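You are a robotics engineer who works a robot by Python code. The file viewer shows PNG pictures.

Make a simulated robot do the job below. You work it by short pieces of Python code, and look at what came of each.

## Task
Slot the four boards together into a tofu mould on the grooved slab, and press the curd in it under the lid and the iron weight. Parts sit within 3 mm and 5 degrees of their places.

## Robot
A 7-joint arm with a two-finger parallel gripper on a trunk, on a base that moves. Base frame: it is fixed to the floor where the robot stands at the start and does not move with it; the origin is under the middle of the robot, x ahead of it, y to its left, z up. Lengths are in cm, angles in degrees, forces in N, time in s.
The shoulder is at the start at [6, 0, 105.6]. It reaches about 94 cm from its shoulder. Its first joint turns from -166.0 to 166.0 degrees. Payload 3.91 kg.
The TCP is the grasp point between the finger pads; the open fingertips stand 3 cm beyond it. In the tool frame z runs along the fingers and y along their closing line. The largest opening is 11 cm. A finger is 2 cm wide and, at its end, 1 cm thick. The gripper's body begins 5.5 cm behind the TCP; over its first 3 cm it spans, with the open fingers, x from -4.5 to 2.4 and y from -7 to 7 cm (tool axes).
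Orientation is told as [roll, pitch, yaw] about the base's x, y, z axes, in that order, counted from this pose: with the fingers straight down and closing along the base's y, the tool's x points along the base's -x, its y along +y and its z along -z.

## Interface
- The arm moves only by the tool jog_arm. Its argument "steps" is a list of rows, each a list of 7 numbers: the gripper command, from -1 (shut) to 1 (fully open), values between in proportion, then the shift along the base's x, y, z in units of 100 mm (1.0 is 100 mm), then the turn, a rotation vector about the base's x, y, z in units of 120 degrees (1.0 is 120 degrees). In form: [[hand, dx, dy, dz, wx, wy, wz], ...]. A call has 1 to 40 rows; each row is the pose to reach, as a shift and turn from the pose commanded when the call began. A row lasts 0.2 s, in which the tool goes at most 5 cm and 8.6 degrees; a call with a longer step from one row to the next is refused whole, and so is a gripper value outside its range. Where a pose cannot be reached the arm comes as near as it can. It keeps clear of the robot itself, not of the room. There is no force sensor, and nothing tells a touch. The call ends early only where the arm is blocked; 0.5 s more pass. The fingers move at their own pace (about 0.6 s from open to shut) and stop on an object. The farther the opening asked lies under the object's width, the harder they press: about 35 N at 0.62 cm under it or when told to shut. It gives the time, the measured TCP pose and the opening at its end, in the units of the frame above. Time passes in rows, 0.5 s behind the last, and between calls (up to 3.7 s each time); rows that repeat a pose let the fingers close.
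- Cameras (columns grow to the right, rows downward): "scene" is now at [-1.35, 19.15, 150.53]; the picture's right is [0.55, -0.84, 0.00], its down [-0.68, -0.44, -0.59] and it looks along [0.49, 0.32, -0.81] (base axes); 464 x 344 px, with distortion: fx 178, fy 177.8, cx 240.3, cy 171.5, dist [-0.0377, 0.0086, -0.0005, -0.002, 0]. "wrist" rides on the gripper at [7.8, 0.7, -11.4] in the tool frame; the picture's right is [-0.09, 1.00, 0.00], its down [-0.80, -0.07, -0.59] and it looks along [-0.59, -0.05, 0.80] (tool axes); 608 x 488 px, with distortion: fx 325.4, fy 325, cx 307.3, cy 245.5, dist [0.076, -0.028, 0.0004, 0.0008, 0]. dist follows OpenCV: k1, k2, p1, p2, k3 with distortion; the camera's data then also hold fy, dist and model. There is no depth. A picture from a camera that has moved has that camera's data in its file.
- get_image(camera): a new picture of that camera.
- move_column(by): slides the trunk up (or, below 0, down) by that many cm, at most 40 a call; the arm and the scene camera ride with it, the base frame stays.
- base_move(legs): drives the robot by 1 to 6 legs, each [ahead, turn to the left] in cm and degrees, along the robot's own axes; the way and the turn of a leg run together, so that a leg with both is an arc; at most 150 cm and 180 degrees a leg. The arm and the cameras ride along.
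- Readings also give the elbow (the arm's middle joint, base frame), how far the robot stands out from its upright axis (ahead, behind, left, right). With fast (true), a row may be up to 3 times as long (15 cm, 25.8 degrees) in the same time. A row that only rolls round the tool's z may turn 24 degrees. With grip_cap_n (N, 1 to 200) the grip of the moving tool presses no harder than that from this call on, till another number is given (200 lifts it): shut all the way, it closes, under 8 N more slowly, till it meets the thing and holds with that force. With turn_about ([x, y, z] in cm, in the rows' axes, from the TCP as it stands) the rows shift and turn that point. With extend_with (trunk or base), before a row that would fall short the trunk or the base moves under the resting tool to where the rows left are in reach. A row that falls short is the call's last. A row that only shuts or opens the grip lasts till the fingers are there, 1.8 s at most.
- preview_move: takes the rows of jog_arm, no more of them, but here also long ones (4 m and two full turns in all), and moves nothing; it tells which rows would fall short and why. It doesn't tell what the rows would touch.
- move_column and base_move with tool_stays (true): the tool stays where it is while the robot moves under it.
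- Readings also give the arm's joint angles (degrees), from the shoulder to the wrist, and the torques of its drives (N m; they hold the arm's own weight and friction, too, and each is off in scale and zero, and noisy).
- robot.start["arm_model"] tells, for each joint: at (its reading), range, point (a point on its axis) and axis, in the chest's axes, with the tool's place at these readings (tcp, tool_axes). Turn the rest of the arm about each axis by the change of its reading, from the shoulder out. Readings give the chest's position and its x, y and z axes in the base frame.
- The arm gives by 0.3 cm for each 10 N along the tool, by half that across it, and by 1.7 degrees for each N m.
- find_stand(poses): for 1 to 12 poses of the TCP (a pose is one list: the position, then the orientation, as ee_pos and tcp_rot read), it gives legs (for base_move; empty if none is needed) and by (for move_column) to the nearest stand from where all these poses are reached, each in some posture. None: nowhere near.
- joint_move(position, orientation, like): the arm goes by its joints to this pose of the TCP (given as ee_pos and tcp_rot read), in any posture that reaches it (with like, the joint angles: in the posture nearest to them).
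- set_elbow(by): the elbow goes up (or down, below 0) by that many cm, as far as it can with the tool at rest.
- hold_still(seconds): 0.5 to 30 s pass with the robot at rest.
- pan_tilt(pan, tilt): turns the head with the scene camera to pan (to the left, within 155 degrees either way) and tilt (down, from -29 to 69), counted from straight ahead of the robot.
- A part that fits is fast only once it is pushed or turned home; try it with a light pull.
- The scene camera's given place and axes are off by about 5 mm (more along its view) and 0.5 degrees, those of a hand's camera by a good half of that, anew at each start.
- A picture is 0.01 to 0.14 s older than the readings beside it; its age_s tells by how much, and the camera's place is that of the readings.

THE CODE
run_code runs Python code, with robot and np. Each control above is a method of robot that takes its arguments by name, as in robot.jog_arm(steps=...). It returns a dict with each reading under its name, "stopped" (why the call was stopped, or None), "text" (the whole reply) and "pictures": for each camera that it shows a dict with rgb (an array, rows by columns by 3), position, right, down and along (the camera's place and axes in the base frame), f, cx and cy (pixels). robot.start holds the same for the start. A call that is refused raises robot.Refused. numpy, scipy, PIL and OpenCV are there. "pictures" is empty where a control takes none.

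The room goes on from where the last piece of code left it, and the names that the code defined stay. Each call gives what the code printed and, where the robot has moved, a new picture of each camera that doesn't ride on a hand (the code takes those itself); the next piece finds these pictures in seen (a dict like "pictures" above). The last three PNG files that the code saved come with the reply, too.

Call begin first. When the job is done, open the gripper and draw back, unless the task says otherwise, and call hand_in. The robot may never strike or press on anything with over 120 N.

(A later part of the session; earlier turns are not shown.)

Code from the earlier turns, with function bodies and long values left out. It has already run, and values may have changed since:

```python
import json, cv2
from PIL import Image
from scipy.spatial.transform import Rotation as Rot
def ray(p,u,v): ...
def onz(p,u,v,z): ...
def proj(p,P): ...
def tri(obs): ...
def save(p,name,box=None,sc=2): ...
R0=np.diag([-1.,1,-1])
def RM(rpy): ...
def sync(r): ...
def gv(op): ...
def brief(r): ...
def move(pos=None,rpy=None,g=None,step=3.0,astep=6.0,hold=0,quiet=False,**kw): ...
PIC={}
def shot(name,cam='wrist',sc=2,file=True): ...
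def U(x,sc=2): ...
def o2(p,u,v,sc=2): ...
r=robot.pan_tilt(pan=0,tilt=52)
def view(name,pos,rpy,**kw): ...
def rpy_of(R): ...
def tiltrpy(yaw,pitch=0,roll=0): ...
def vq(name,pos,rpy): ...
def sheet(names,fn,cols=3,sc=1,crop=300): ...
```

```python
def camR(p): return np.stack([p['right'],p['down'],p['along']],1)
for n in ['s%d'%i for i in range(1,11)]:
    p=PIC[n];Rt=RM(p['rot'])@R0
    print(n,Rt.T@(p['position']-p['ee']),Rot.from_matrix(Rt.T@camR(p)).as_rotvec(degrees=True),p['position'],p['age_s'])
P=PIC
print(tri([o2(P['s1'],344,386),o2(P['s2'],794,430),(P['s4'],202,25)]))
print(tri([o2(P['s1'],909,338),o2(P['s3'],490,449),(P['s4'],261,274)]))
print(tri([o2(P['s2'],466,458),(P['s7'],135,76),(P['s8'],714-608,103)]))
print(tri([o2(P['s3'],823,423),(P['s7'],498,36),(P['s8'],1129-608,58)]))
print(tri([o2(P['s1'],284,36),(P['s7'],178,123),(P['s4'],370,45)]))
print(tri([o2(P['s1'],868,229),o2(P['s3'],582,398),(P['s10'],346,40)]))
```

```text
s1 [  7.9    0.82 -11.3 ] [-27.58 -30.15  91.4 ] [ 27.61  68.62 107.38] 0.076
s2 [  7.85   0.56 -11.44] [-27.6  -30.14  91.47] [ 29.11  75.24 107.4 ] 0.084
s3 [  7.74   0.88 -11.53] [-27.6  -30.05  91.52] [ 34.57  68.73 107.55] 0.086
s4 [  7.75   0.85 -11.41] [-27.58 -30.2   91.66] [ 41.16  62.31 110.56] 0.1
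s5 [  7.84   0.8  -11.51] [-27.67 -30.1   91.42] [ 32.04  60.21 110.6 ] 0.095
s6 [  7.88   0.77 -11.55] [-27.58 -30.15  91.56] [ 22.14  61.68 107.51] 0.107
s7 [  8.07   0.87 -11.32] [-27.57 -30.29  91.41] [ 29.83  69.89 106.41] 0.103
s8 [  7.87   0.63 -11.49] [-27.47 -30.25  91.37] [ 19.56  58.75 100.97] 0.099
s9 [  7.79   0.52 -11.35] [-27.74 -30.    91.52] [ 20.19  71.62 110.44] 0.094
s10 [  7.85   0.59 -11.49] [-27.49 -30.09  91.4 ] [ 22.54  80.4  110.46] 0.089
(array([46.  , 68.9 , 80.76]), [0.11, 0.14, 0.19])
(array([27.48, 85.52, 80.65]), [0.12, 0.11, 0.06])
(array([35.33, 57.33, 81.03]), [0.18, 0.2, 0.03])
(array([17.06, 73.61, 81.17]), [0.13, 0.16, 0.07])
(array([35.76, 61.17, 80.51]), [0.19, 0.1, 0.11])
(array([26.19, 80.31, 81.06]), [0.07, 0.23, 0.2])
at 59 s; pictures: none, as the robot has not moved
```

```python
from scipy.optimize import least_squares
from scipy.ndimage import map_coordinates, gaussian_filter
gm=np.zeros((488,608),np.uint8)
for poly in ([(0,300),(90,288),(140,220),(160,215),(178,186),(202,186),(212,222),(185,286),(455,268),(419,208),(424,167),(452,166),(472,193),(490,195),(550,263),(608,263),(608,488),(0,488)],):
    cv2.fillPoly(gm,[np.array(poly,np.int32)],1)
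gm=cv2.dilate(gm,np.ones((7,7),np.uint8))
# nominal camera in the tool frame
Tc=np.mean([ (RM(PIC[n]['rot'])@R0).T@(PIC[n]['position']-PIC[n]['ee']) for n in PIC],0)
Rc=Rot.from_matrix([ (RM(PIC[n]['rot'])@R0).T@camR(PIC[n]) for n in PIC]).mean().as_matrix()
print(Tc,Rc)
HE=np.zeros(6)
def toolpose(p):
    Ra=RM(p['rot'])@R0; Rb=Rot.from_matrix(camR(p)).as_matrix()@Rc.T
    R=Rot.from_matrix([Ra,Rb]).mean().as_matrix()
    return (p['ee']+p['position']-Rb@Tc)/2,R
def cam(p,he=None,d=None):
    he=HE if he is None else he
    if '_tp' not in p: p['_tp']=toolpose(p)
    t,R=p['_tp']
    if d is None: d=p.get('d')
    if d is not None:
        t=t+d[:3];R=Rot.from_rotvec(d[3:],degrees=True).as_matrix()@R
    C=R@Rot.from_rotvec(he[3:],degrees=True).as_matrix()@Rc
    q=dict(p);q['position']=t+R@(Tc+he[:3]);q['right'],q['down'],q['along']=C.T
    return q
def fproj(p,P):
    P=np.atleast_2d(P)-p['position']
    z=P@p['along'];x=P@p['right']/z;y=P@p['down']/z
    k1,k2,p1,p2,k3=p['dist'];r2=x*x+y*y;f=1+k1*r2+k2*r2*r2
    return np.stack([p['f']*(x*f+2*p1*x*y+p2*(r2+2*x*x))+p['cx'],p['fy']*(y*f+p1*(r2+2*y*y)+2*p2*x*y)+p['cy']],1)
def lin(p):
    if '_lin' not in p: p['_lin']=gaussian_filter(p['rgb'].astype(float),(0.6,0.6,0))
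    return p['_lin']
def findedge(p,uv,nrm,rad,sign=0,thr=3):
    s_=np.arange(-rad,rad+.01,.25);im=lin(p).mean(2) if True else None
    tn=np.array([-nrm[1],nrm[0]]);prof=0
    for k in(-1.5,0,1.5):
        pts=uv+s_[:,None]*nrm+k*tn;prof=prof+map_coordinates(im,[pts[:,1],pts[:,0]],order=1)/3
    g=np.gradient(gaussian_filter(prof,2),.25);g=np.abs(g) if sign==0 else g*sign
    i=np.argmax(g)
    if i<2 or i>len(g)-3 or g[i]<thr: return None
    w=np.clip(g-0.6*g[i],0,None);w[np.abs(s_-s_[i])>2]=0
    return uv+nrm*(w@s_/w.sum())
def rz(a): a=np.radians(a);return np.array([[np.cos(a),-np.sin(a),0],[np.sin(a),np.cos(a),0],[0,0,1]])
def slabpts(m,loc):  # loc in units of half length / half width
    return (loc*np.array([m[4]/2,m[5]/2,0]))@rz(m[2]).T+np.array([m[0],m[1],m[3]])
m=np.array([31.45,71.3,138.2,80.85,24.6,15.8])
names=['s%d'%i for i in range(1,11)]
D={n:np.zeros(6) for n in names}
for it,rad in enumerate([7,4,3]):
    obs={}
    for n in names:
        c=cam(PIC[n],HE,D[n]);L=[]
        for ax,sg in[(0,1),(0,-1),(1,1),(1,-1)]:
            out=np.zeros(3);out[ax]=sg;tl=np.zeros(3);tl[1-ax]=1
            if (c['position']-slabpts(m,out))@(rz(m[2])@out)>-0.5: continue
            for t in np.linspace(-.92,.92,24):
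                l=out+t*tl;uv,uv2,uv3=fproj(c,slabpts(m,np.array([l,l+.01*tl,l+.01*out])))
                if not(8<uv[0]<600 and 8<uv[1]<480) or gm[int(uv[1]),int(uv[0])]: continue
                tn=(uv2-uv)/np.linalg.norm(uv2-uv);nr=np.array([tn[1],-tn[0]])
                if nr@(uv3-uv)<0: nr=-nr
                e=findedge(PIC[n],uv,nr,rad,1,5)
                if e is not None: L.append(np.r_[l,e,nr])
        obs[n]=np.array(L)
    def res(x):
        out=[x[6:9]/.3,x[9:12]/.3]
        for i,n in enumerate(names):
            d=x[12+6*i:18+6*i];o=obs[n];c=cam(PIC[n],x[6:12],d)
            out+= [((fproj(c,slabpts(x[:6],o[:,:3]))-o[:,3:5])*o[:,5:7]).sum(1)/.5,d[:3]/.06,d[3:]/.1]
        return np.concatenate(out)
    sol=least_squares(res,np.r_[m,HE,np.concatenate([D[n] for n in names])],loss='soft_l1')
    m=sol.x[:6];HE=sol.x[6:12];D={n:sol.x[12+6*i:18+6*i] for i,n in enumerate(names)}
    print(m,HE,np.std(sol.fun),[len(obs[n]) for n in names])
print(np.sqrt(np.diag(np.linalg.inv(sol.jac.T@sol.jac)))[:12])
for n in names: print(n,D[n])
```

```text
[  7.85   0.72 -11.44] [[-0.09 -0.8  -0.59]
 [ 1.   -0.07 -0.05]
 [ 0.   -0.59  0.8 ]]
[ 31.6   71.33 138.01  81.06  25.03  16.03] [ 0.11 -0.23 -0.4  -0.12 -0.09 -0.1 ] 1.0039601599799106 [47, 56, 53, 71, 57, 46, 72, 50, 59, 69]
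[ 31.6   71.33 137.98  81.06  25.03  16.02] [ 0.1  -0.26 -0.41 -0.17 -0.07 -0.11] 0.3962200218266934 [47, 56, 53, 70, 56, 46, 71, 50, 44, 69]
[ 31.6   71.33 137.98  81.06  25.03  16.02] [ 0.1  -0.26 -0.41 -0.17 -0.08 -0.11] 0.37021041635516283 [47, 56, 53, 70, 56, 46, 71, 50, 44, 69]
[0.03 0.03 0.22 0.17 0.14 0.09 0.07 0.06 0.22 0.08 0.08 0.22]
s1 [-0.02 -0.    0.03  0.01  0.04 -0.04]
s2 [ 0.01  0.01 -0.    0.01 -0.02  0.08]
s3 [ 0.03  0.04 -0.01  0.03 -0.01 -0.01]
s4 [-0.04 -0.02  0.02 -0.01  0.04 -0.01]
s5 [ 0.12 -0.04 -0.03 -0.04 -0.07 -0.05]
s6 [-0.03  0.05  0.01  0.04  0.03 -0.  ]
s7 [ 0.05 -0.   -0.01 -0.   -0.03  0.02]
s8 [-0.02  0.    0.05 -0.01  0.    0.01]
s9 [-0.09  0.02 -0.03  0.02  0.07  0.01]
s10 [ 0.01 -0.05 -0.03 -0.05 -0.02  0.03]
at 59 s; pictures: none, as the robot has not moved
```

```python
for n in names: PIC[n]['d']=D[n]
def toolcam(p,he=None):
    he=HE if he is None else he
    q=dict(p);q['position']=Tc+he[:3];q['right'],q['down'],q['along']=(Rot.from_rotvec(he[3:],degrees=True).as_matrix()@Rc).T;return q
F=np.array([[1,-5.51,3],[-1,-5.51,3],[1,5.51,3],[-1,5.51,3]])
print(fproj(toolcam(PIC['s1']),F)*2+.5,fproj(toolcam(PIC['s1'],np.zeros(6)),F)*2+.5)
def rect(p,org,ax,ay,xr,yr,res=.025,c=None):
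    c=cam(p) if c is None else c
    xs=np.arange(xr[0],xr[1],res);ys=np.arange(yr[0],yr[1],res)
    X,Y=np.meshgrid(xs,ys);Pw=np.array(org)+X.reshape(-1,1)*np.array(ax)+Y.reshape(-1,1)*np.array(ay)
    uv=fproj(c,Pw).astype(np.float32)
    return cv2.remap(p['rgb'],uv[:,0].reshape(X.shape),uv[:,1].reshape(X.shape),cv2.INTER_CUBIC)
def grid(im,xr,yr,res,step=1,col=(0,255,255)):
    im=im.copy()
    for x in np.arange(np.ceil(xr[0]/step)*step,xr[1],step):
        u=int(round((x-xr[0])/res))
        cv2.putText(im,'%g'%round(x,2),(u-6,12),0,.38,col,1)
        for y in np.arange(np.ceil(yr[0]/step)*step,yr[1],step):
            v=int(round((y-yr[0])/res));cv2.circle(im,(u,v),1,col,-1)
    for y in np.arange(np.ceil(yr[0]/step)*step,yr[1],step):
        cv2.putText(im,'%g'%round(y,2),(0,int((y-yr[0])/res)+4),0,.38,col,1)
    return im
SC=np.array([m[0],m[1],m[3]]);SU=rz(m[2])[:,0];SV=rz(m[2])[:,1]
xr=(-13.5,13.5);yr=(-9,9)
ims_=[grid(rect(PIC[n],SC,SU,SV,xr,yr,.03),xr,yr,.03) for n in['s4','s10','s7','s8']]
save(np.vstack([np.hstack(ims_[:2]),np.hstack(ims_[2:])]),'a.png',sc=1)
save(np.hstack([PIC['s1']['rgb'][160:290,130:230],PIC['s1']['rgb'][160:290,410:510]]),'b.png',sc=6)
```

```text
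[[398.25 377.35]
 [419.89 445.13]
 [847.95 340.76]
 [837.6  413.55]] [[384.93 382.73]
 [408.09 451.59]
 [844.89 345.4 ]
 [834.75 419.55]]
at 59 s; pictures: a.png, b.png
```

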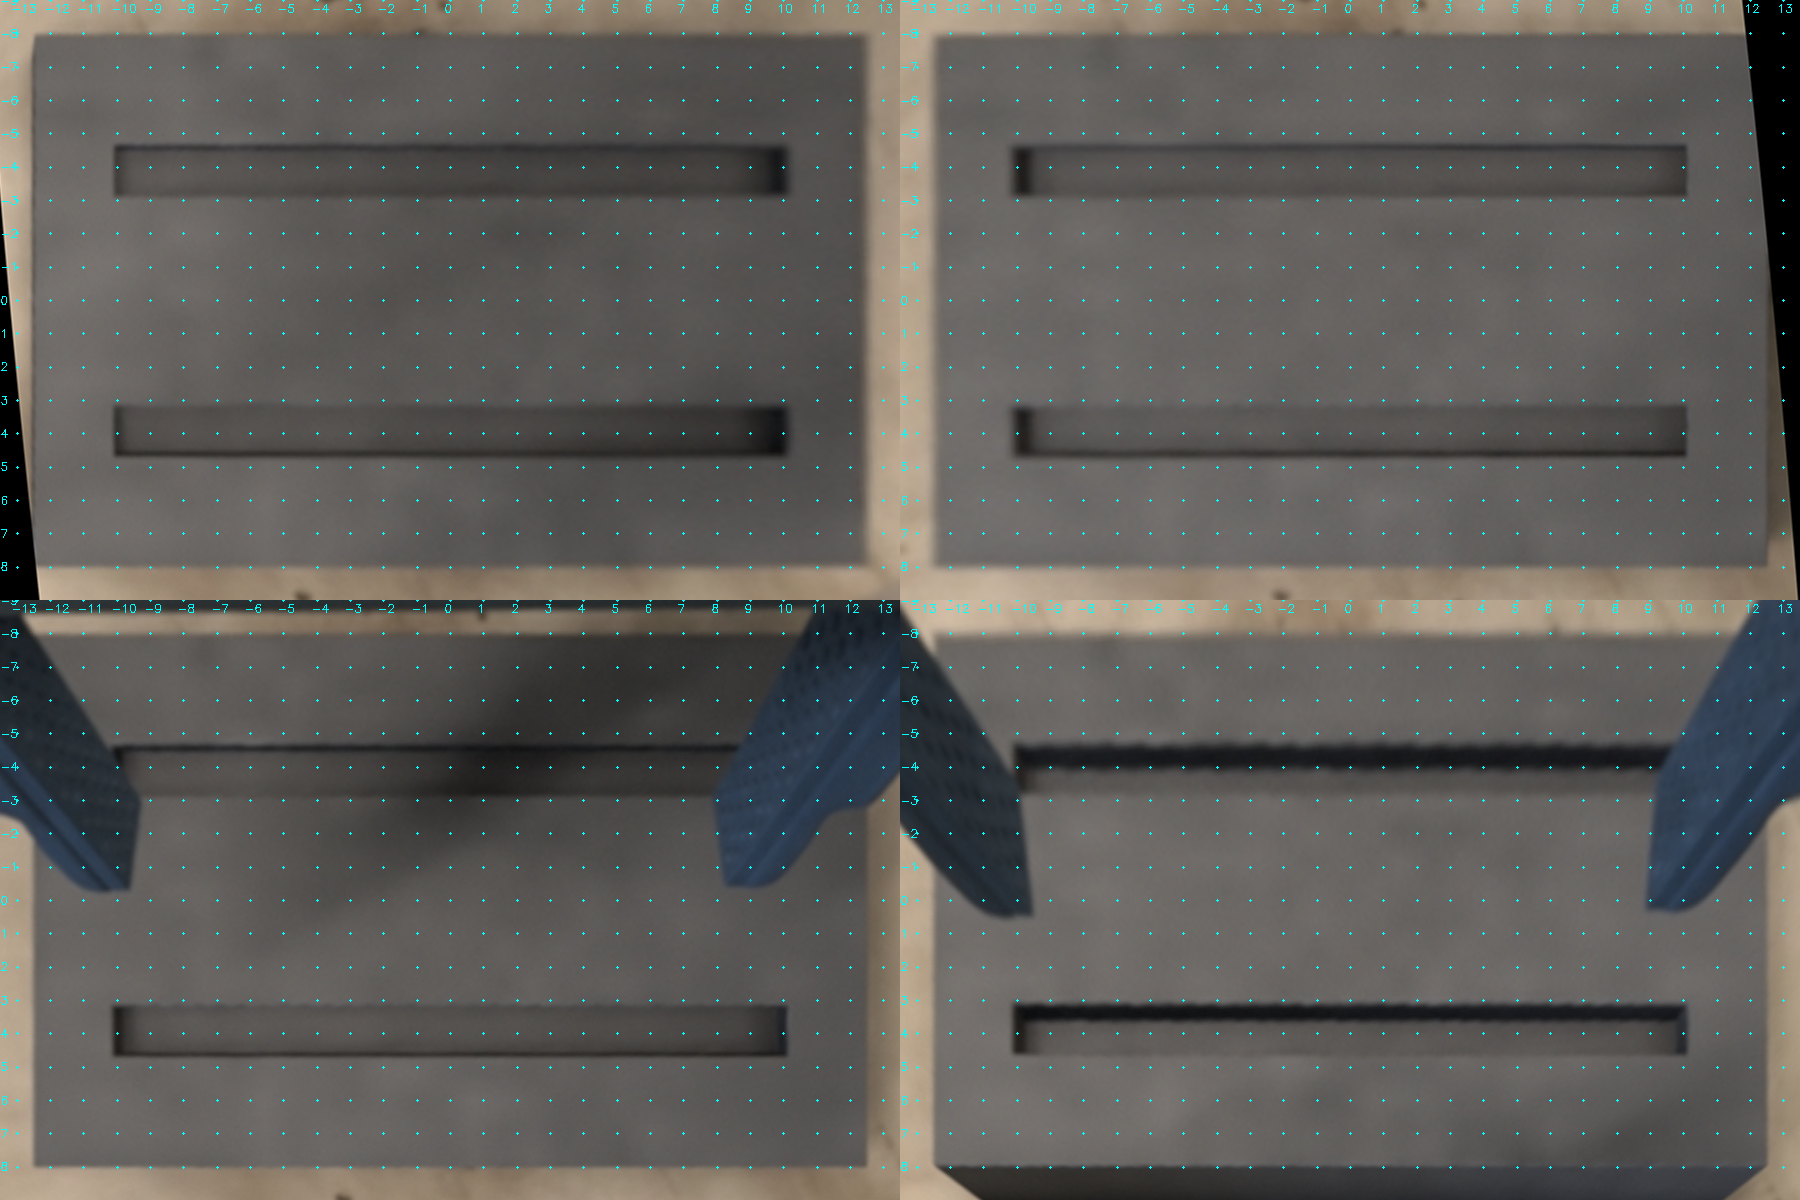

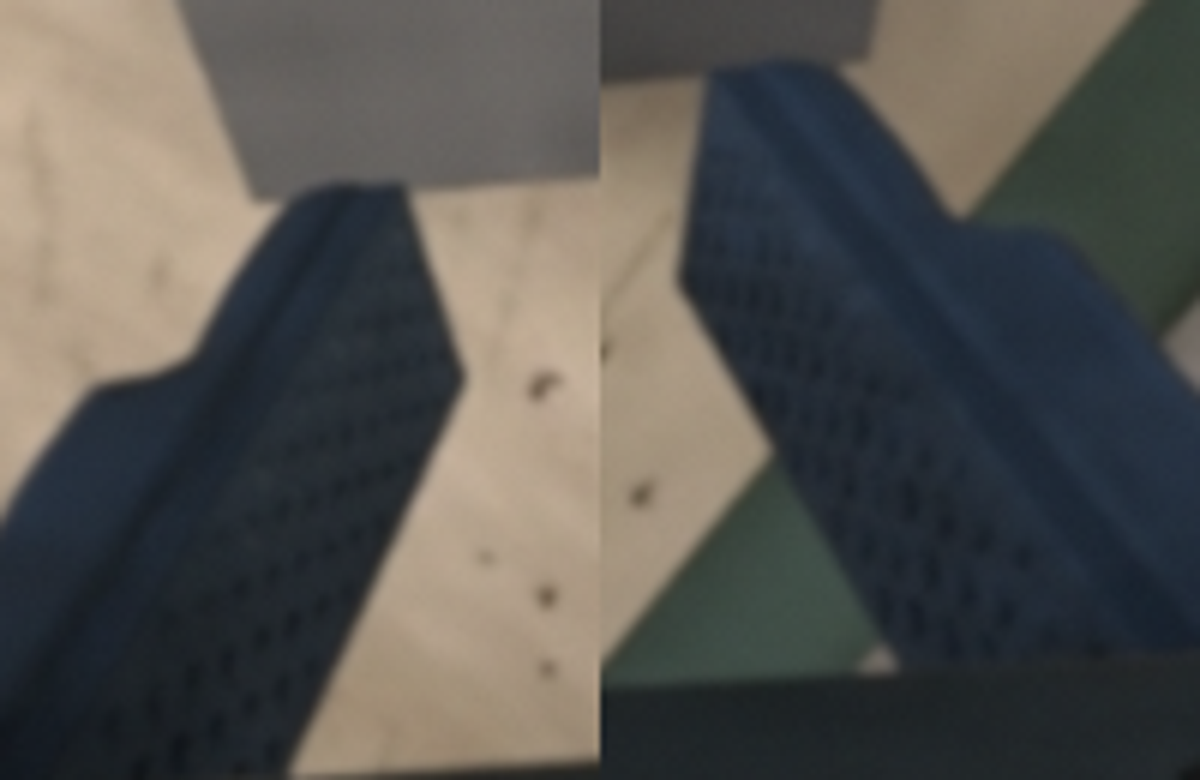

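```python
Fo=U(np.array([[394.5,381.5],[415,447],[856.5,344],[846.5,413]]))
def res2(x):
    hw,zt,ho=x[-3:]
    F=np.array([[hw,-ho,zt],[-hw,-ho,zt],[hw,ho,zt],[-hw,ho,zt]])
    return np.r_[res(x[:-3]),((fproj(toolcam(PIC['s1'],x[6:12]),F)-Fo)/.5).ravel(),(hw-1)/.1,(zt-3)/.08,(ho-5.5)/.02]
sol=least_squares(res2,np.r_[sol.x,1,3,5.5],loss='soft_l1')
print(sol.x[:12],sol.x[-3:],np.sqrt(np.diag(np.linalg.inv(sol.jac.T@sol.jac)))[:12],sol.fun[-11:])
m=sol.x[:6];HE=sol.x[6:12]
for i,n in enumerate(names): PIC[n]['d']=sol.x[12+6*i:18+6*i]
SC=np.array([m[0],m[1],m[3]]);SU=rz(m[2])[:,0];SV=rz(m[2])[:,1]
move([40,55,104],[0,0,0],quiet=True)
vq('t1',[50,38,101],[0,0,12.8])
vq('t2',[54,23,101],[0,0,12.8])
vq('t3',[44,36,97],[0,-20,12.8])
vq('t4',[47,22,97],[0,-20,12.8])
sheet(['t1','t2','t3','t4'],'a.png',cols=2,sc=1.5)
```

```text
[ 31.62  71.32 137.93  81.    24.79  15.87  -0.03  -0.32  -0.09  -0.23
  -0.03  -0.07] [0.94 2.98 5.54] [0.03 0.03 0.13 0.12 0.13 0.09 0.07 0.04 0.13 0.08 0.08 0.13] [-0.2   0.37  0.36 -0.36 -0.35 -0.09 -0.78  0.63 -0.62 -0.31  2.25]
t1 [49.98, 38.0, 100.89] [0.1, 0.1, 12.7] [-4.5, 26.3, -22.9, 100.5, 12.3, 55.8, -16.2]
t2 [53.81, 23.06, 100.92] [0.1, 0.1, 12.8] [12.0, 32.6, -24.8, 90.6, 15.2, 60.3, -33.9]
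t3 [43.99, 36.02, 97.18] [-0.1, -19.9, 12.8] [-0.2, 14.0, -17.8, 128.7, 22.4, 19.6, -29.5]
t4 [47.05, 22.0, 97.26] [0.0, -19.8, 12.9] [23.1, 19.4, -14.9, 120.3, 33.2, 27.3, -57.5]
at 67 s; pictures: scene, a.png
```

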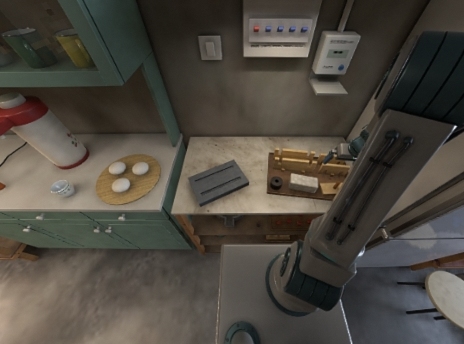

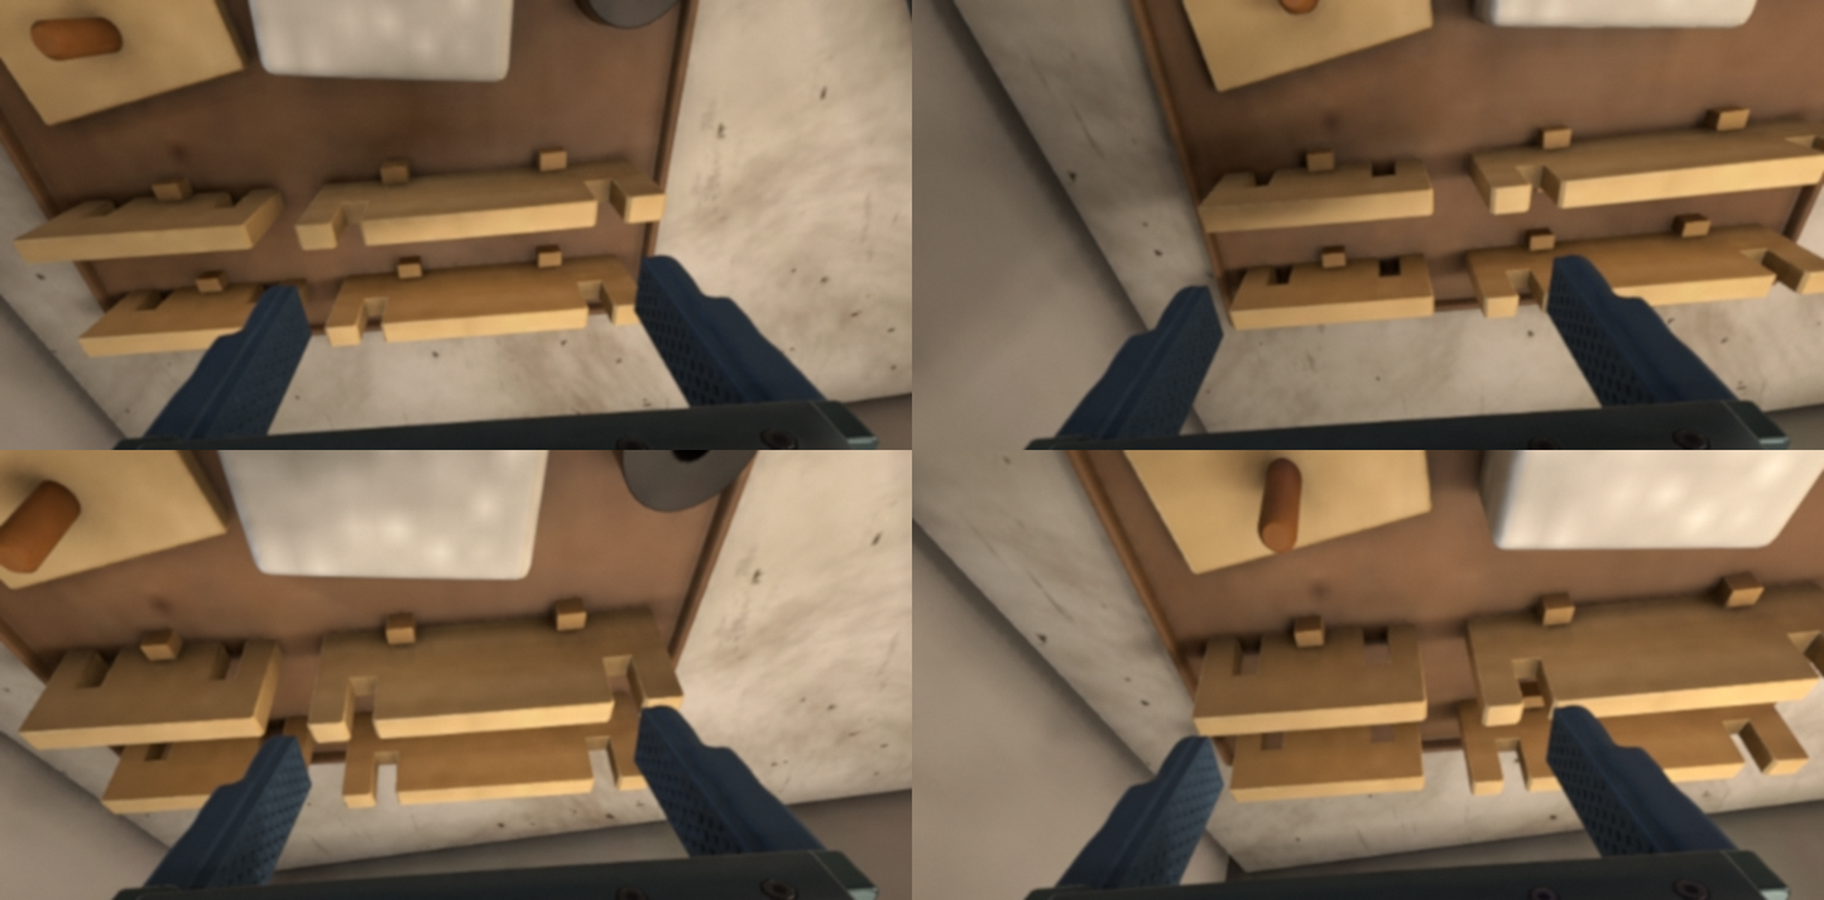

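```python
vq('t5',[44,24,101],[0,0,12.8])
vq('t6',[40,38,101],[0,0,12.8])
vq('t7',[52,42,101],[0,0,-77.2])
vq('t8',[57,26,101],[0,0,-77.2])
vq('t9',[42,36,101],[0,0,-77.2])
vq('t10',[45,23,101],[0,0,-77.2])
sheet(['t5','t6','t7','t8','t9','t10'],'a.png',cols=2,sc=1.5)
```

```text
t5 [43.99, 24.02, 101.33] [-0.2, 0.1, 12.8] [8.8, 18.7, -25.4, 111.7, 9.9, 51.7, -32.4]
t6 [40.08, 37.86, 101.07] [-0.3, 0.1, 12.8] [-7.0, 12.6, -20.6, 119.8, 5.7, 48.5, -10.0]
t7 [52.08, 42.11, 100.98] [-0.2, 0.0, -77.1] [-17.0, 32.6, -36.0, 94.6, 21.3, 60.0, 71.1]
t8 [57.11, 26.05, 100.98] [-0.1, -0.1, -76.9] [2.6, 39.1, -36.3, 83.8, 24.3, 65.1, 53.5]
t9 [41.88, 35.89, 100.89] [-0.1, -0.2, -76.9] [-20.1, 17.7, -40.2, 116.8, 14.6, 50.4, 68.4]
t10 [45.05, 23.03, 100.79] [-0.1, -0.1, -76.9] [-1.6, 23.7, -40.5, 109.3, 18.8, 53.8, 48.7]
at 79 s; pictures: scene, a.png
```

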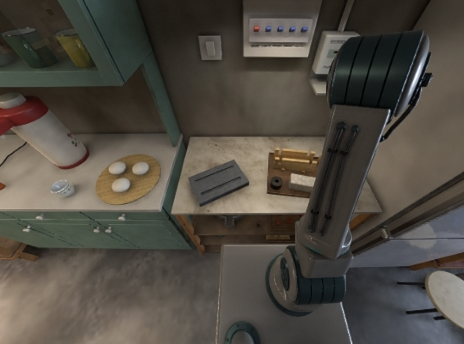

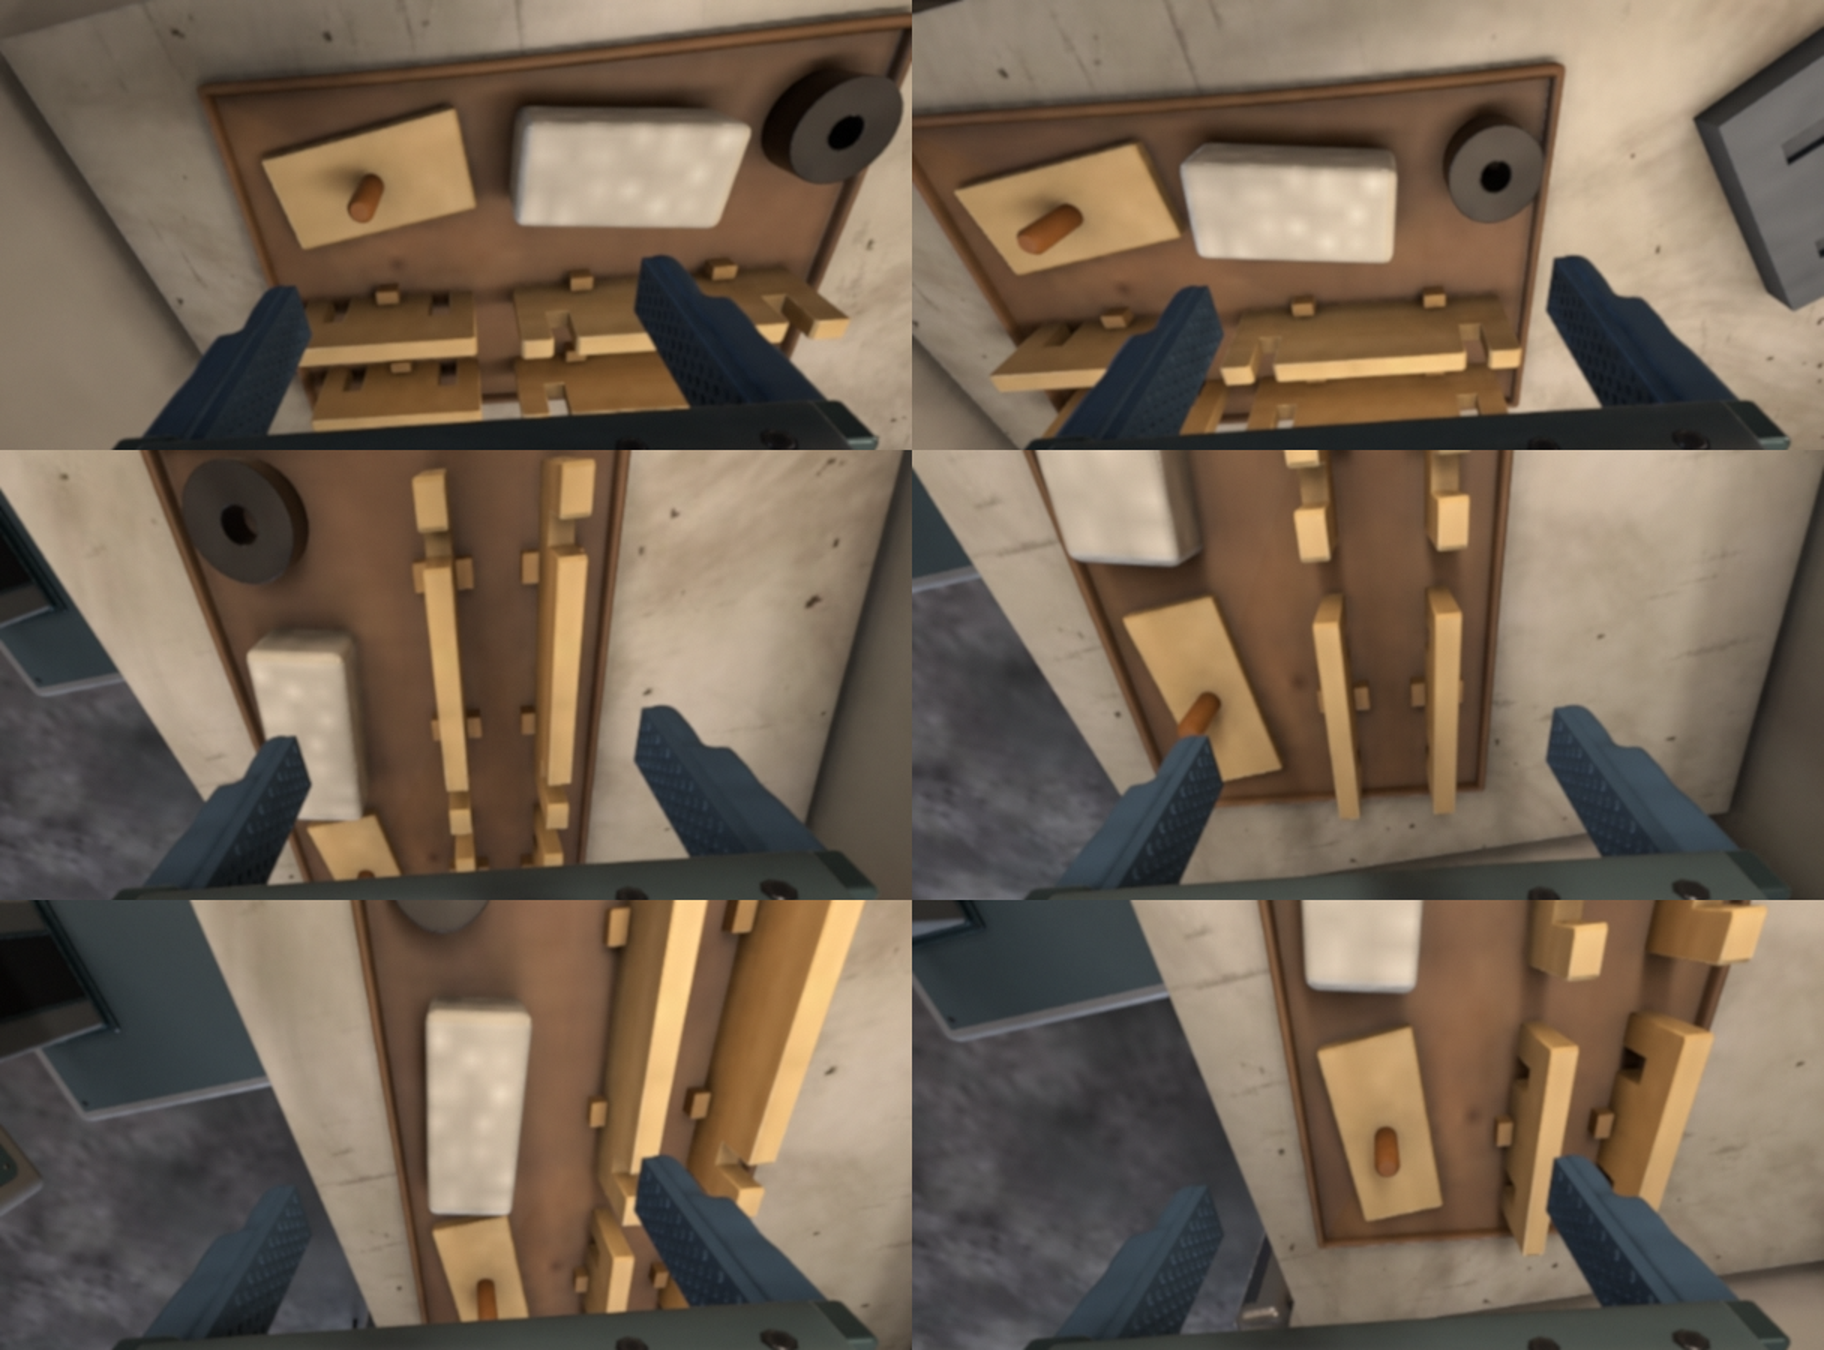

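```python
OFF={'t1':(0,0),'t2':(912,0),'t3':(0,450),'t4':(912,450),'t5':(0,0),'t6':(912,0),'t7':(0,450),'t8':(912,450),'t9':(0,900),'t10':(912,900)}
def ob(n,u,v): return (cam(PIC[n]),U(u-OFF[n][0],1.5),U(v-OFF[n][1],1.5))
TN=rz(12.8)[:,0];TL=rz(12.8)[:,1]
def T(name,*a):
    X,e=tri([ob(*x) for x in a]);print(name,X,'n,l',np.array([X@TN,X@TL]),e);return X
T('L1 far -l',('t1',301,250),('t3',314,743),('t2',1491,214),('t7',472,833),('t8',1330,559),('t6',1226,386))
T('L1 far +l',('t1',661,218),('t7',443,470),('t6',1518,364),('t5',839,336))
T('L1 near -l',('t1',297,227),('t3',308,722),('t8',1302,562),('t10',1566,980))
T('L2 far -l',('t1',330,346),('t3',348,808),('t2',1486,318),('t8',1467,547),('t7',568,826))
T('L2 far +l',('t7',595,459),('t2',1824,285),('t4',1807,768))
T('S1 far +l',('t1',250,247),('t2',1432,213),('t3',262,730),('t8',1338,622),('t10',1579,1046))
T('S1 far -l',('t1',24,263),('t2',1205,232),('t3',31,750),('t8',1360,817),('t10',1545,1252))
T('S2 far +l',('t2',1433,314),('t4',1423,787),('t8',1461,611),('t10',1713,1031))
T('S2 far -l',('t1',89,357),('t2',1235,329),('t4',1236,803),('t8',1453,812))
T('L1 bottom near -l',('t1',325,186),('t3',322,632),('t4',1468,620),('t5',514,289))
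T('L1 slot bottom near',('t3',350,677),('t4',1512,660),('t5',546,313))
T('S1 slot top near',('t3',76,688),('t4',1232,675))
T('S1 bottom near +l',('t3',278,640),('t4',1418,625),('t5',473,291))
T('lid a',('t5',263,160),('t6',955,191),('t8',1221,783),('t10',1365,1222))
T('lid b',('t5',455,108),('t6',1139,141),('t8',1124,618),('t10',1317,1051))
T('lid c',('t5',476,207),('t6',1181,238),('t8',1213,596),('t10',1411,1026))
T('lid d',('t5',302,250),('t6',1017,276),('t8',1282,768),('t10',1442,1205))
T('peg top',('t5',362,209),('t6',1034,241),('t10',1386,1165),('t4',1279,537))
T('weight',('t5',846,131),('t6',1496,177),('t7',239,524))
T('curd far -l',('t5',518,226),('t6',1198,258),('t9',512,1215),('t10',1415,993))
T('curd far +l',('t5',716,228),('t6',1392,263),('t9',531,1012))
T('curd near -l',('t5',520,122),('t6',1181,165),('t9',429,1214),('t10',1307,990))
T('curd near +l',('t5',751,123),('t6',1396,170),('t9',427,1010))
T('speck',('t1',823,93),('t5',869,244),('t6',1657,249))
```

```text
L1 far -l [54.33 29.33 86.23] n,l [59.48 16.57] [0.06, 0.08, 0.04, 0.04, 0.05, 0.04]
L1 far +l [50.11 48.78 85.88] n,l [59.67 36.46] [0.03, 0.09, 0.04, 0.08]
L1 near -l [53.03 29.01 85.94] n,l [58.14 16.54] [0.22, 0.03, 0.11, 0.15]
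L2 far -l [60.64 30.79 86.2 ] n,l [65.96 16.59] [0.02, 0.01, 0.07, 0.13, 0.06]
L2 far +l [56.21 50.08 86.05] n,l [65.91 36.38] [0.2, 0.4, 0.44]
S1 far +l [54.96 26.25 85.16] n,l [59.41 13.42] [0.09, 0.1, 0.11, 0.02, 0.06]
S1 far -l [57.69 13.78 85.45] n,l [59.31  0.66] [0.06, 0.03, 0.17, 0.03, 0.07]
S2 far +l [61.21 27.69 85.36] n,l [65.82 13.44] [0.04, 0.08, 0.05, 0.11]
S2 far -l [63.94 15.29 85.6 ] n,l [65.74  0.74] [0.17, 0.07, 0.11, 0.07]
L1 bottom near -l [53.06 29.09 78.59] n,l [58.19 16.61] [0.08, 0.28, 0.13, 0.08]
L1 slot bottom near [52.68 30.99 82.62] n,l [58.23 18.55] [0.09, 0.06, 0.03]
S1 slot top near [56.23 15.21 81.86] n,l [58.2   2.38] [0.06, 0.06]
S1 bottom near +l [53.87 26.14 78.44] n,l [58.33 13.55] [0.05, 0.11, 0.13]
lid a [46.28 10.72 78.73] n,l [47.51  0.2 ] [0.3, 0.08, 0.31, 0.41]
lid b [41.31 22.92 79.32] n,l [45.37 13.2 ] [0.13, 0.19, 0.1, 0.15]
lid c [46.94 25.1  79.69] n,l [51.34 14.08] [0.04, 0.06, 0.08, 0.14]
lid d [51.55 13.46 79.8 ] n,l [53.25  1.7 ] [0.08, 0.05, 0.03, 0.1]
peg top [46.36 18.34 84.72] n,l [49.27  7.62] [0.03, 0.21, 0.12, 0.23]
weight [39.54 44.88 81.95] n,l [48.5 35. ] [0.07, 0.02, 0.06]
curd far -l [46.33 27.42 83.88] n,l [51.25 16.47] [0.11, 0.05, 0.05, 0.17]
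curd far +l [44.97 39.4  83.68] n,l [52.58 28.45] [0.13, 0.05, 0.16]
curd near -l [40.91 26.61 83.47] n,l [45.79 16.89] [0.12, 0.27, 0.16, 0.07]
curd near +l [39.51 38.73 83.48] n,l [47.1  29.02] [0.05, 0.07, 0.08]
speck [46.21 61.43 72.45] n,l [58.67 49.67] [2.15, 3.12, 1.1]
at 79 s; pictures: none, as the robot has not moved
```

```python
def boxedges(x0,x1,y0,y1,z0,z1,top_only=False):
    E=[]
    for z in ([z1] if top_only else [z0,z1]):
        E+=[((x0,y0,z),(x1,y0,z)),((x0,y1,z),(x1,y1,z)),((x0,y0,z),(x0,y1,z)),((x1,y0,z),(x1,y1,z))]
    if not top_only: E+=[((x,y,z0),(x,y,z1)) for x in(x0,x1) for y in(y0,y1)]
    return E
def geom(kind,G):
    # origin: middle of the top face
    if kind in'LS':
        L,H,c,d=[G[kind+k] for k in('L','H','c','d')];w=G['w'];t=G['T']/2;a=L/2
        xs=[-a,-c-w/2,-c+w/2,c-w/2,c+w/2,a]
        z0,z1,zo=(0,-d,-H) if kind=='L' else (-H,-H+d,0)
        pr=[(xs[0],z0),(xs[1],z0),(xs[1],z1),(xs[2],z1),(xs[2],z0),(xs[3],z0),(xs[3],z1),(xs[4],z1),(xs[4],z0),(xs[5],z0),(a,zo),(-a,zo)]
        E=[]
        for i,(x,z) in enumerate(pr):
            x2,z2=pr[(i+1)%12]
            E+=[((x,-t,z),(x2,-t,z2)),((x,t,z),(x2,t,z2)),((x,-t,z),(x,t,z))]
        B=[(-a,a,-t,t,min(z1,zo),max(z1,zo))]+[(xs[i],xs[i+1],-t,t,min(z0,z1),max(z0,z1)) for i in(0,2,4)]
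    elif kind=='slab':
        a,b=G['sL']/2,G['sW']/2
        E=boxedges(-a,a,-b,b,-G['sH'],0,True)
        for s_ in(-1,1): E+=boxedges(-G['gL']/2,G['gL']/2,s_*G['gc']-G['gw']/2,s_*G['gc']+G['gw']/2,0,0,True)
        B=[(-a,a,-b,b,-G['sH'],0)]
    elif kind in('lid','curd'):
        a,b,h=G[kind+'L']/2,G[kind+'W']/2,G[kind+'H']
        E=boxedges(-a,a,-b,b,-h,0,True);B=[(-a,a,-b,b,-h,0)]
        if kind=='lid':B.append((-.9,.9,-.9,.9,0,5.2))
    return np.array(E,float),np.array(B,float)
KIND={'L1':'L','L2':'L','S1':'S','S2':'S','slab':'slab','lid':'lid','curd':'curd'}
def oR(o): return RM([o[4],o[5],o[3]])   # pose: x,y,z,yaw,roll,pitch
def visible(Pw,c,O,G,extra=()):
    vis=np.ones(len(Pw),bool);cp=c['position']
    for k,o in O.items():
        R=oR(o);a=(Pw-o[:3])@R;d=(cp-Pw)@R;d=d/np.linalg.norm(d,axis=1)[:,None];d[np.abs(d)<1e-9]=1e-9
        for b in geom(KIND[k],G)[1]:
            lo=b[0::2]+.004;hi=b[1::2]-.004
            t1=(lo-a)/d;t2=(hi-a)/d
            tn=np.minimum(t1,t2).max(1);tf=np.maximum(t1,t2).min(1)
            vis&=~((tf>tn)&(tf>0))
    return vis
def samples(k,O,G,sp=.5):
    E=geom(KIND[k],G)[0];idx=[];ts=[]
    for i,(a,b) in enumerate(E):
        l=np.linalg.norm(b-a);n=max(1,int((l-.5)/sp))
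        tt=(np.linspace(.3,l-.3,n)/l) if n>1 else [.5]
        idx+=[i]*len(tt);ts+=list(tt)
    return np.array(idx),np.array(ts)
def epts(k,o,G,idx,ts):
    E=geom(KIND[k],G)[0];return (E[idx,0]+(E[idx,1]-E[idx,0])*ts[:,None])@oR(o).T+o[:3]
def measure(p,c,keys,O,G,rad,mask=None,thr=4,sp=.5,minsep=3.5):
    mask=gm if mask is None else mask
    if '_g' not in p: p['_g']=gaussian_filter(p['rgb'].astype(float).mean(2),.6)
    allp=[];
    for k in O:
        idx,ts=samples(k,O,G,sp);Pw=epts(k,O[k],G,idx,ts)
        v=visible(Pw,c,O,G)&(((Pw-c['position'])@c['along'])>0.55*np.linalg.norm(Pw-c['position'],axis=1))
        idx,ts,Pw=idx[v],ts[v],Pw[v]
        if not len(idx): continue
        uv=fproj(c,Pw);tn=fproj(c,epts(k,O[k],G,idx,ts+.01))-uv;ln=np.linalg.norm(tn,axis=1);tn/=ln[:,None]+1e-9
        ok=(uv[:,0]>5)&(uv[:,0]<602)&(uv[:,1]>4)&(uv[:,1]<480)&(ln*100>6)
        ok[ok]&=mask[uv[ok,1].astype(int),uv[ok,0].astype(int)]==0
        allp.append((k,idx[ok],ts[ok],uv[ok],tn[ok]))
    AU=np.vstack([a[3] for a in allp]);AT=np.vstack([a[4] for a in allp]);AI=np.concatenate([a[1]+100*i for i,a in enumerate(allp)])
    out={}
    s_=np.arange(-rad-1,rad+1.01,.25)
    for j,(k,idx,ts,uv,tn) in enumerate(allp):
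        if k not in keys: continue
        L=[]
        for i in range(len(idx)):
            nr=np.array([-tn[i,1],tn[i,0]]);dd=AU-uv[i]
            if np.any((AI!=idx[i]+100*j)&(np.abs(dd@nr)<minsep)&(np.abs(dd@tn[i])<8)&(np.abs(AT@tn[i])>.9)): continue
            pts=uv[i]+s_[None,:,None]*nr+np.array([-1.5,0,1.5])[:,None,None]*tn[i]
            prof=map_coordinates(p['_g'],[pts[...,1],pts[...,0]],order=1,mode='nearest').mean(0)
            g=np.abs(np.gradient(gaussian_filter(prof,2),.25));pk=[a for a in range(4,len(g)-4) if g[a]>=g[a-1] and g[a]>g[a+1] and g[a]>thr]
            if not pk: continue
            a=max(pk,key=lambda a:g[a]*np.exp(-.5*(s_[a]/rad)**2))
            w=np.clip(g-.7*g[a],0,None);w[np.abs(s_-s_[a])>1.5]=0
            L.append(np.r_[idx[i],ts[i],uv[i]+nr*(w@s_/w.sum()),nr])
        if L: out[k]=np.array(L)
    return out
def eres(c,ms,O,G):
    return np.concatenate([((fproj(c,epts(k,O[k],G,o[:,0].astype(int),o[:,1]))-o[:,2:4])*o[:,4:6]).sum(1) for k,o in ms.items()]+[np.zeros(0)])
def overlay(p,c,O,G,sc=2,crop=300,keys=None):
    im=np.array(Image.fromarray(p['rgb']).resize((p['rgb'].shape[1]*sc,p['rgb'].shape[0]*sc),Image.BICUBIC))
    for k in (keys or O):
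        idx,ts=samples(k,O,G,.25);Pw=epts(k,O[k],G,idx,ts)
        v=visible(Pw,c,O,G)&(((Pw-c['position'])@c['along'])>0.55*np.linalg.norm(Pw-c['position'],axis=1))
        for u,w in (fproj(c,Pw[v])+.5)*sc-.5:
            u,w=int(round(u)),int(round(w))
            if 0<=u<im.shape[1]-1 and 0<=w<im.shape[0]-1: im[w,u]=(0,255,255) if k=='slab' else (255,0,0) if k[0]=='S' else (0,0,255)
    return im[:crop*sc]
G=dict(LL=19.9,LH=7.6,Lc=7.25,Ld=3.5,SL=12.75,SH=6.9,Sc=3.9,Sd=3.45,w=1.5,T=1.2,sL=24.8,sW=15.87,sH=3,gL=20.0,gc=3.87,gw=1.5,lidL=13.0,lidW=6.1,lidH=1.2,curdL=12.4,curdW=5.7,curdH=5.2)
def nl(n,l,z): return TN*n+TL*l+np.array([0,0,z])
O={'slab':np.r_[SC,m[2],0,0],'L1':np.r_[nl(58.93,26.5,86.08),102.4,0,0],'L2':np.r_[nl(65.35,26.5,86.1),102.6,0,0],'S1':np.r_[nl(58.8,7.05,85.35),102.4,0,0],'S2':np.r_[nl(65.2,7.08,85.4),102.4,0,0],
 'lid':np.r_[nl(49.3,7.45,79.65),111.6,0,0],'curd':np.r_[nl(49.2,22.7,83.65),96.5,0,0]}
save(np.vstack([np.hstack([overlay(PIC[n],cam(PIC[n]),O,G) for n in row]) for row in(['t1','t7'],['t4','t6'])]),'a.png',sc=.8)
```

```text
at 79 s; pictures: a.png
```

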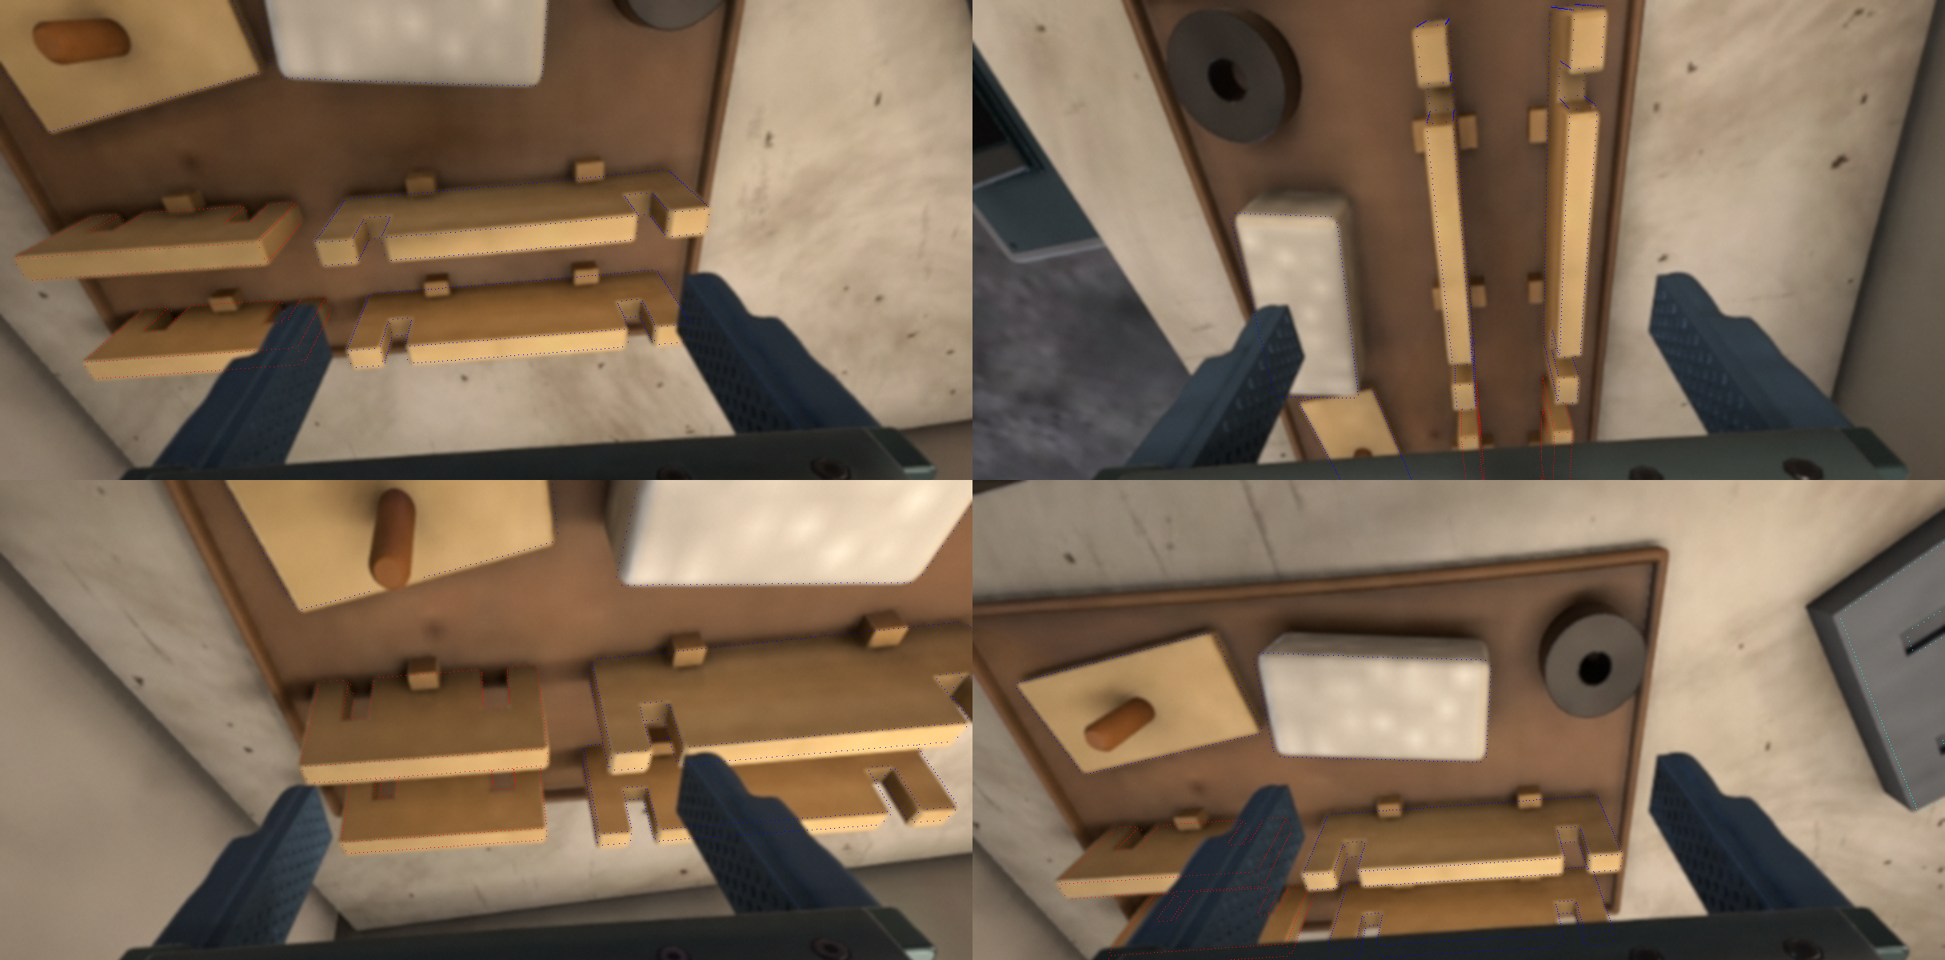

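```python
import time
from scipy.sparse import lil_matrix
VN=['s%d'%i for i in range(1,11)]+['t%d'%i for i in range(1,11)]
for n in VN: PIC[n].setdefault('d',np.zeros(6))
gk=['LL','LH','Lc','Ld','SL','SH','Sc','Sd','w','T','sL','sW','gL','gc','gw','lidL','lidW']
ok_=[('slab',4),('L1',5),('L2',5),('S1',5),('S2',5),('lid',4)]
def unpack(x):
    G2=dict(G);O2={k:v.copy() for k,v in O.items()};i=0
    for k in gk:G2[k]=x[i];i+=1
    for k,n in ok_:O2[k][:n]=x[i:i+n];i+=n
    return G2,O2,x[i:i+6],x[i+6:i+9],x[i+9:].reshape(-1,6)
x=np.r_[[G[k] for k in gk],np.concatenate([O[k][:n] for k,n in ok_]),HE,[.95,3,5.5],np.concatenate([PIC[n]['d'] for n in VN])]
NG=len(x)-6*len(VN)
t0=time.time()
for rad in(3,2):
    G2,O2,he,ff,ds=unpack(x)
    MS={n:measure(PIC[n],cam(PIC[n],he,ds[i]),[k for k,_ in ok_],O2,G2,rad,sp=.8,thr=3) for i,n in enumerate(VN)}
    def gres(x,cnt=False):
        G2,O2,he,ff,ds=unpack(x);out=[]
        for i,n in enumerate(VN): out.append(np.r_[eres(cam(PIC[n],he,ds[i]),MS[n],O2,G2)/.5,ds[i][:3]/.06,ds[i][3:]/.1])
        hw,zt,ho=ff;F=np.array([[hw,-ho,zt],[-hw,-ho,zt],[hw,ho,zt],[-hw,ho,zt]])
        out.append(np.r_[he/.3,((fproj(toolcam(PIC['s1'],he),F)-Fo)/.5).ravel(),(hw-1)/.1,(zt-3)/.1,(ho-5.5)/.1])
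        return [len(o) for o in out] if cnt else np.concatenate(out)
    cn=np.r_[0,np.cumsum(gres(x,True))];sp_=np.zeros((cn[-1],len(x)),bool);sp_[:,:NG]=True
    for i in range(len(VN)): sp_[cn[i]:cn[i+1],NG+6*i:NG+6*i+6]=True
    for it in range(4):
        r0=gres(x);J=np.zeros((len(r0),len(x)))
        for j in range(NG):
            x2=x.copy();x2[j]+=1e-4;J[:,j]=(gres(x2)-r0)/1e-4
        for j in range(6):
            x2=x.copy();x2[NG+j::6]+=1e-4;dj=(gres(x2)-r0)/1e-4
            for i in range(len(VN)):J[cn[i]:cn[i+1],NG+6*i+j]=dj[cn[i]:cn[i+1]]
        w=1/(1+(r0/1.5)**2)
        for i in range(len(VN)): w[cn[i+1]-6:cn[i+1]]=1
        w[cn[-2]:]=1
        H=J.T@(J*w[:,None]);x=x-np.linalg.solve(H+1e-6*np.eye(len(x)),J.T@(w*r0))
    print(rad,len(r0),np.median(np.abs(r0)),time.time()-t0)
G2,O2,he,ff,ds=unpack(x);sd=np.sqrt(np.diag(np.linalg.inv(H)))
print({k:round(G2[k],2) for k in gk});print(O2);print(he,ff,sd[:NG]);print(ds.std(0))
```

```text
3 3789 0.38341403432297744 9.179074764251709
2 3813 0.3131238028774233 17.55851173400879
{'LL': np.float64(19.94), 'LH': np.float64(7.76), 'Lc': np.float64(7.19), 'Ld': np.float64(3.64), 'SL': np.float64(12.93), 'SH': np.float64(6.86), 'Sc': np.float64(3.9), 'Sd': np.float64(3.53), 'w': np.float64(1.55), 'T': np.float64(1.4), 'sL': np.float64(25.0), 'sW': np.float64(15.99), 'gL': np.float64(20.22), 'gc': np.float64(3.9), 'gw': np.float64(1.57), 'lidL': np.float64(12.61), 'lidW': np.float64(5.98)}
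{'slab': array([ 31.61,  71.28,  81.  , 137.97,   0.  ,   0.  ]), 'L1': array([ 51.45,  38.87,  86.33, 102.34,  -0.85,   0.  ]), 'L2': array([ 57.82,  40.27,  86.28, 102.41,  -0.36,   0.  ]), 'S1': array([ 55.63,  19.8 ,  85.52, 102.4 ,  -0.24,   0.  ]), 'S2': array([ 61.99,  21.21,  85.5 , 102.42,   0.05,   0.  ]), 'lid': array([ 46.36,  18.18,  79.89, 111.8 ,   0.  ,   0.  ]), 'curd': array([42.95, 33.04, 83.65, 96.5 ,  0.  ,  0.  ])}
[ 0.07 -0.29 -0.32 -0.18 -0.02 -0.09] [0.95 2.95 5.63] [0.04 0.03 0.01 0.02 0.03 0.03 0.01 0.03 0.01 0.   0.03 0.02 0.03 0.01
 0.   0.03 0.01 0.02 0.02 0.08 0.06 0.03 0.02 0.08 0.06 0.09 0.04 0.03
 0.08 0.06 0.1  0.04 0.03 0.08 0.07 0.1  0.04 0.04 0.08 0.08 0.14 0.03
 0.03 0.09 0.07 0.02 0.02 0.07 0.04 0.04 0.05 0.01 0.07 0.02]
[0.05 0.04 0.03 0.06 0.05 0.05]
at 79 s; pictures: none, as the robot has not moved
```

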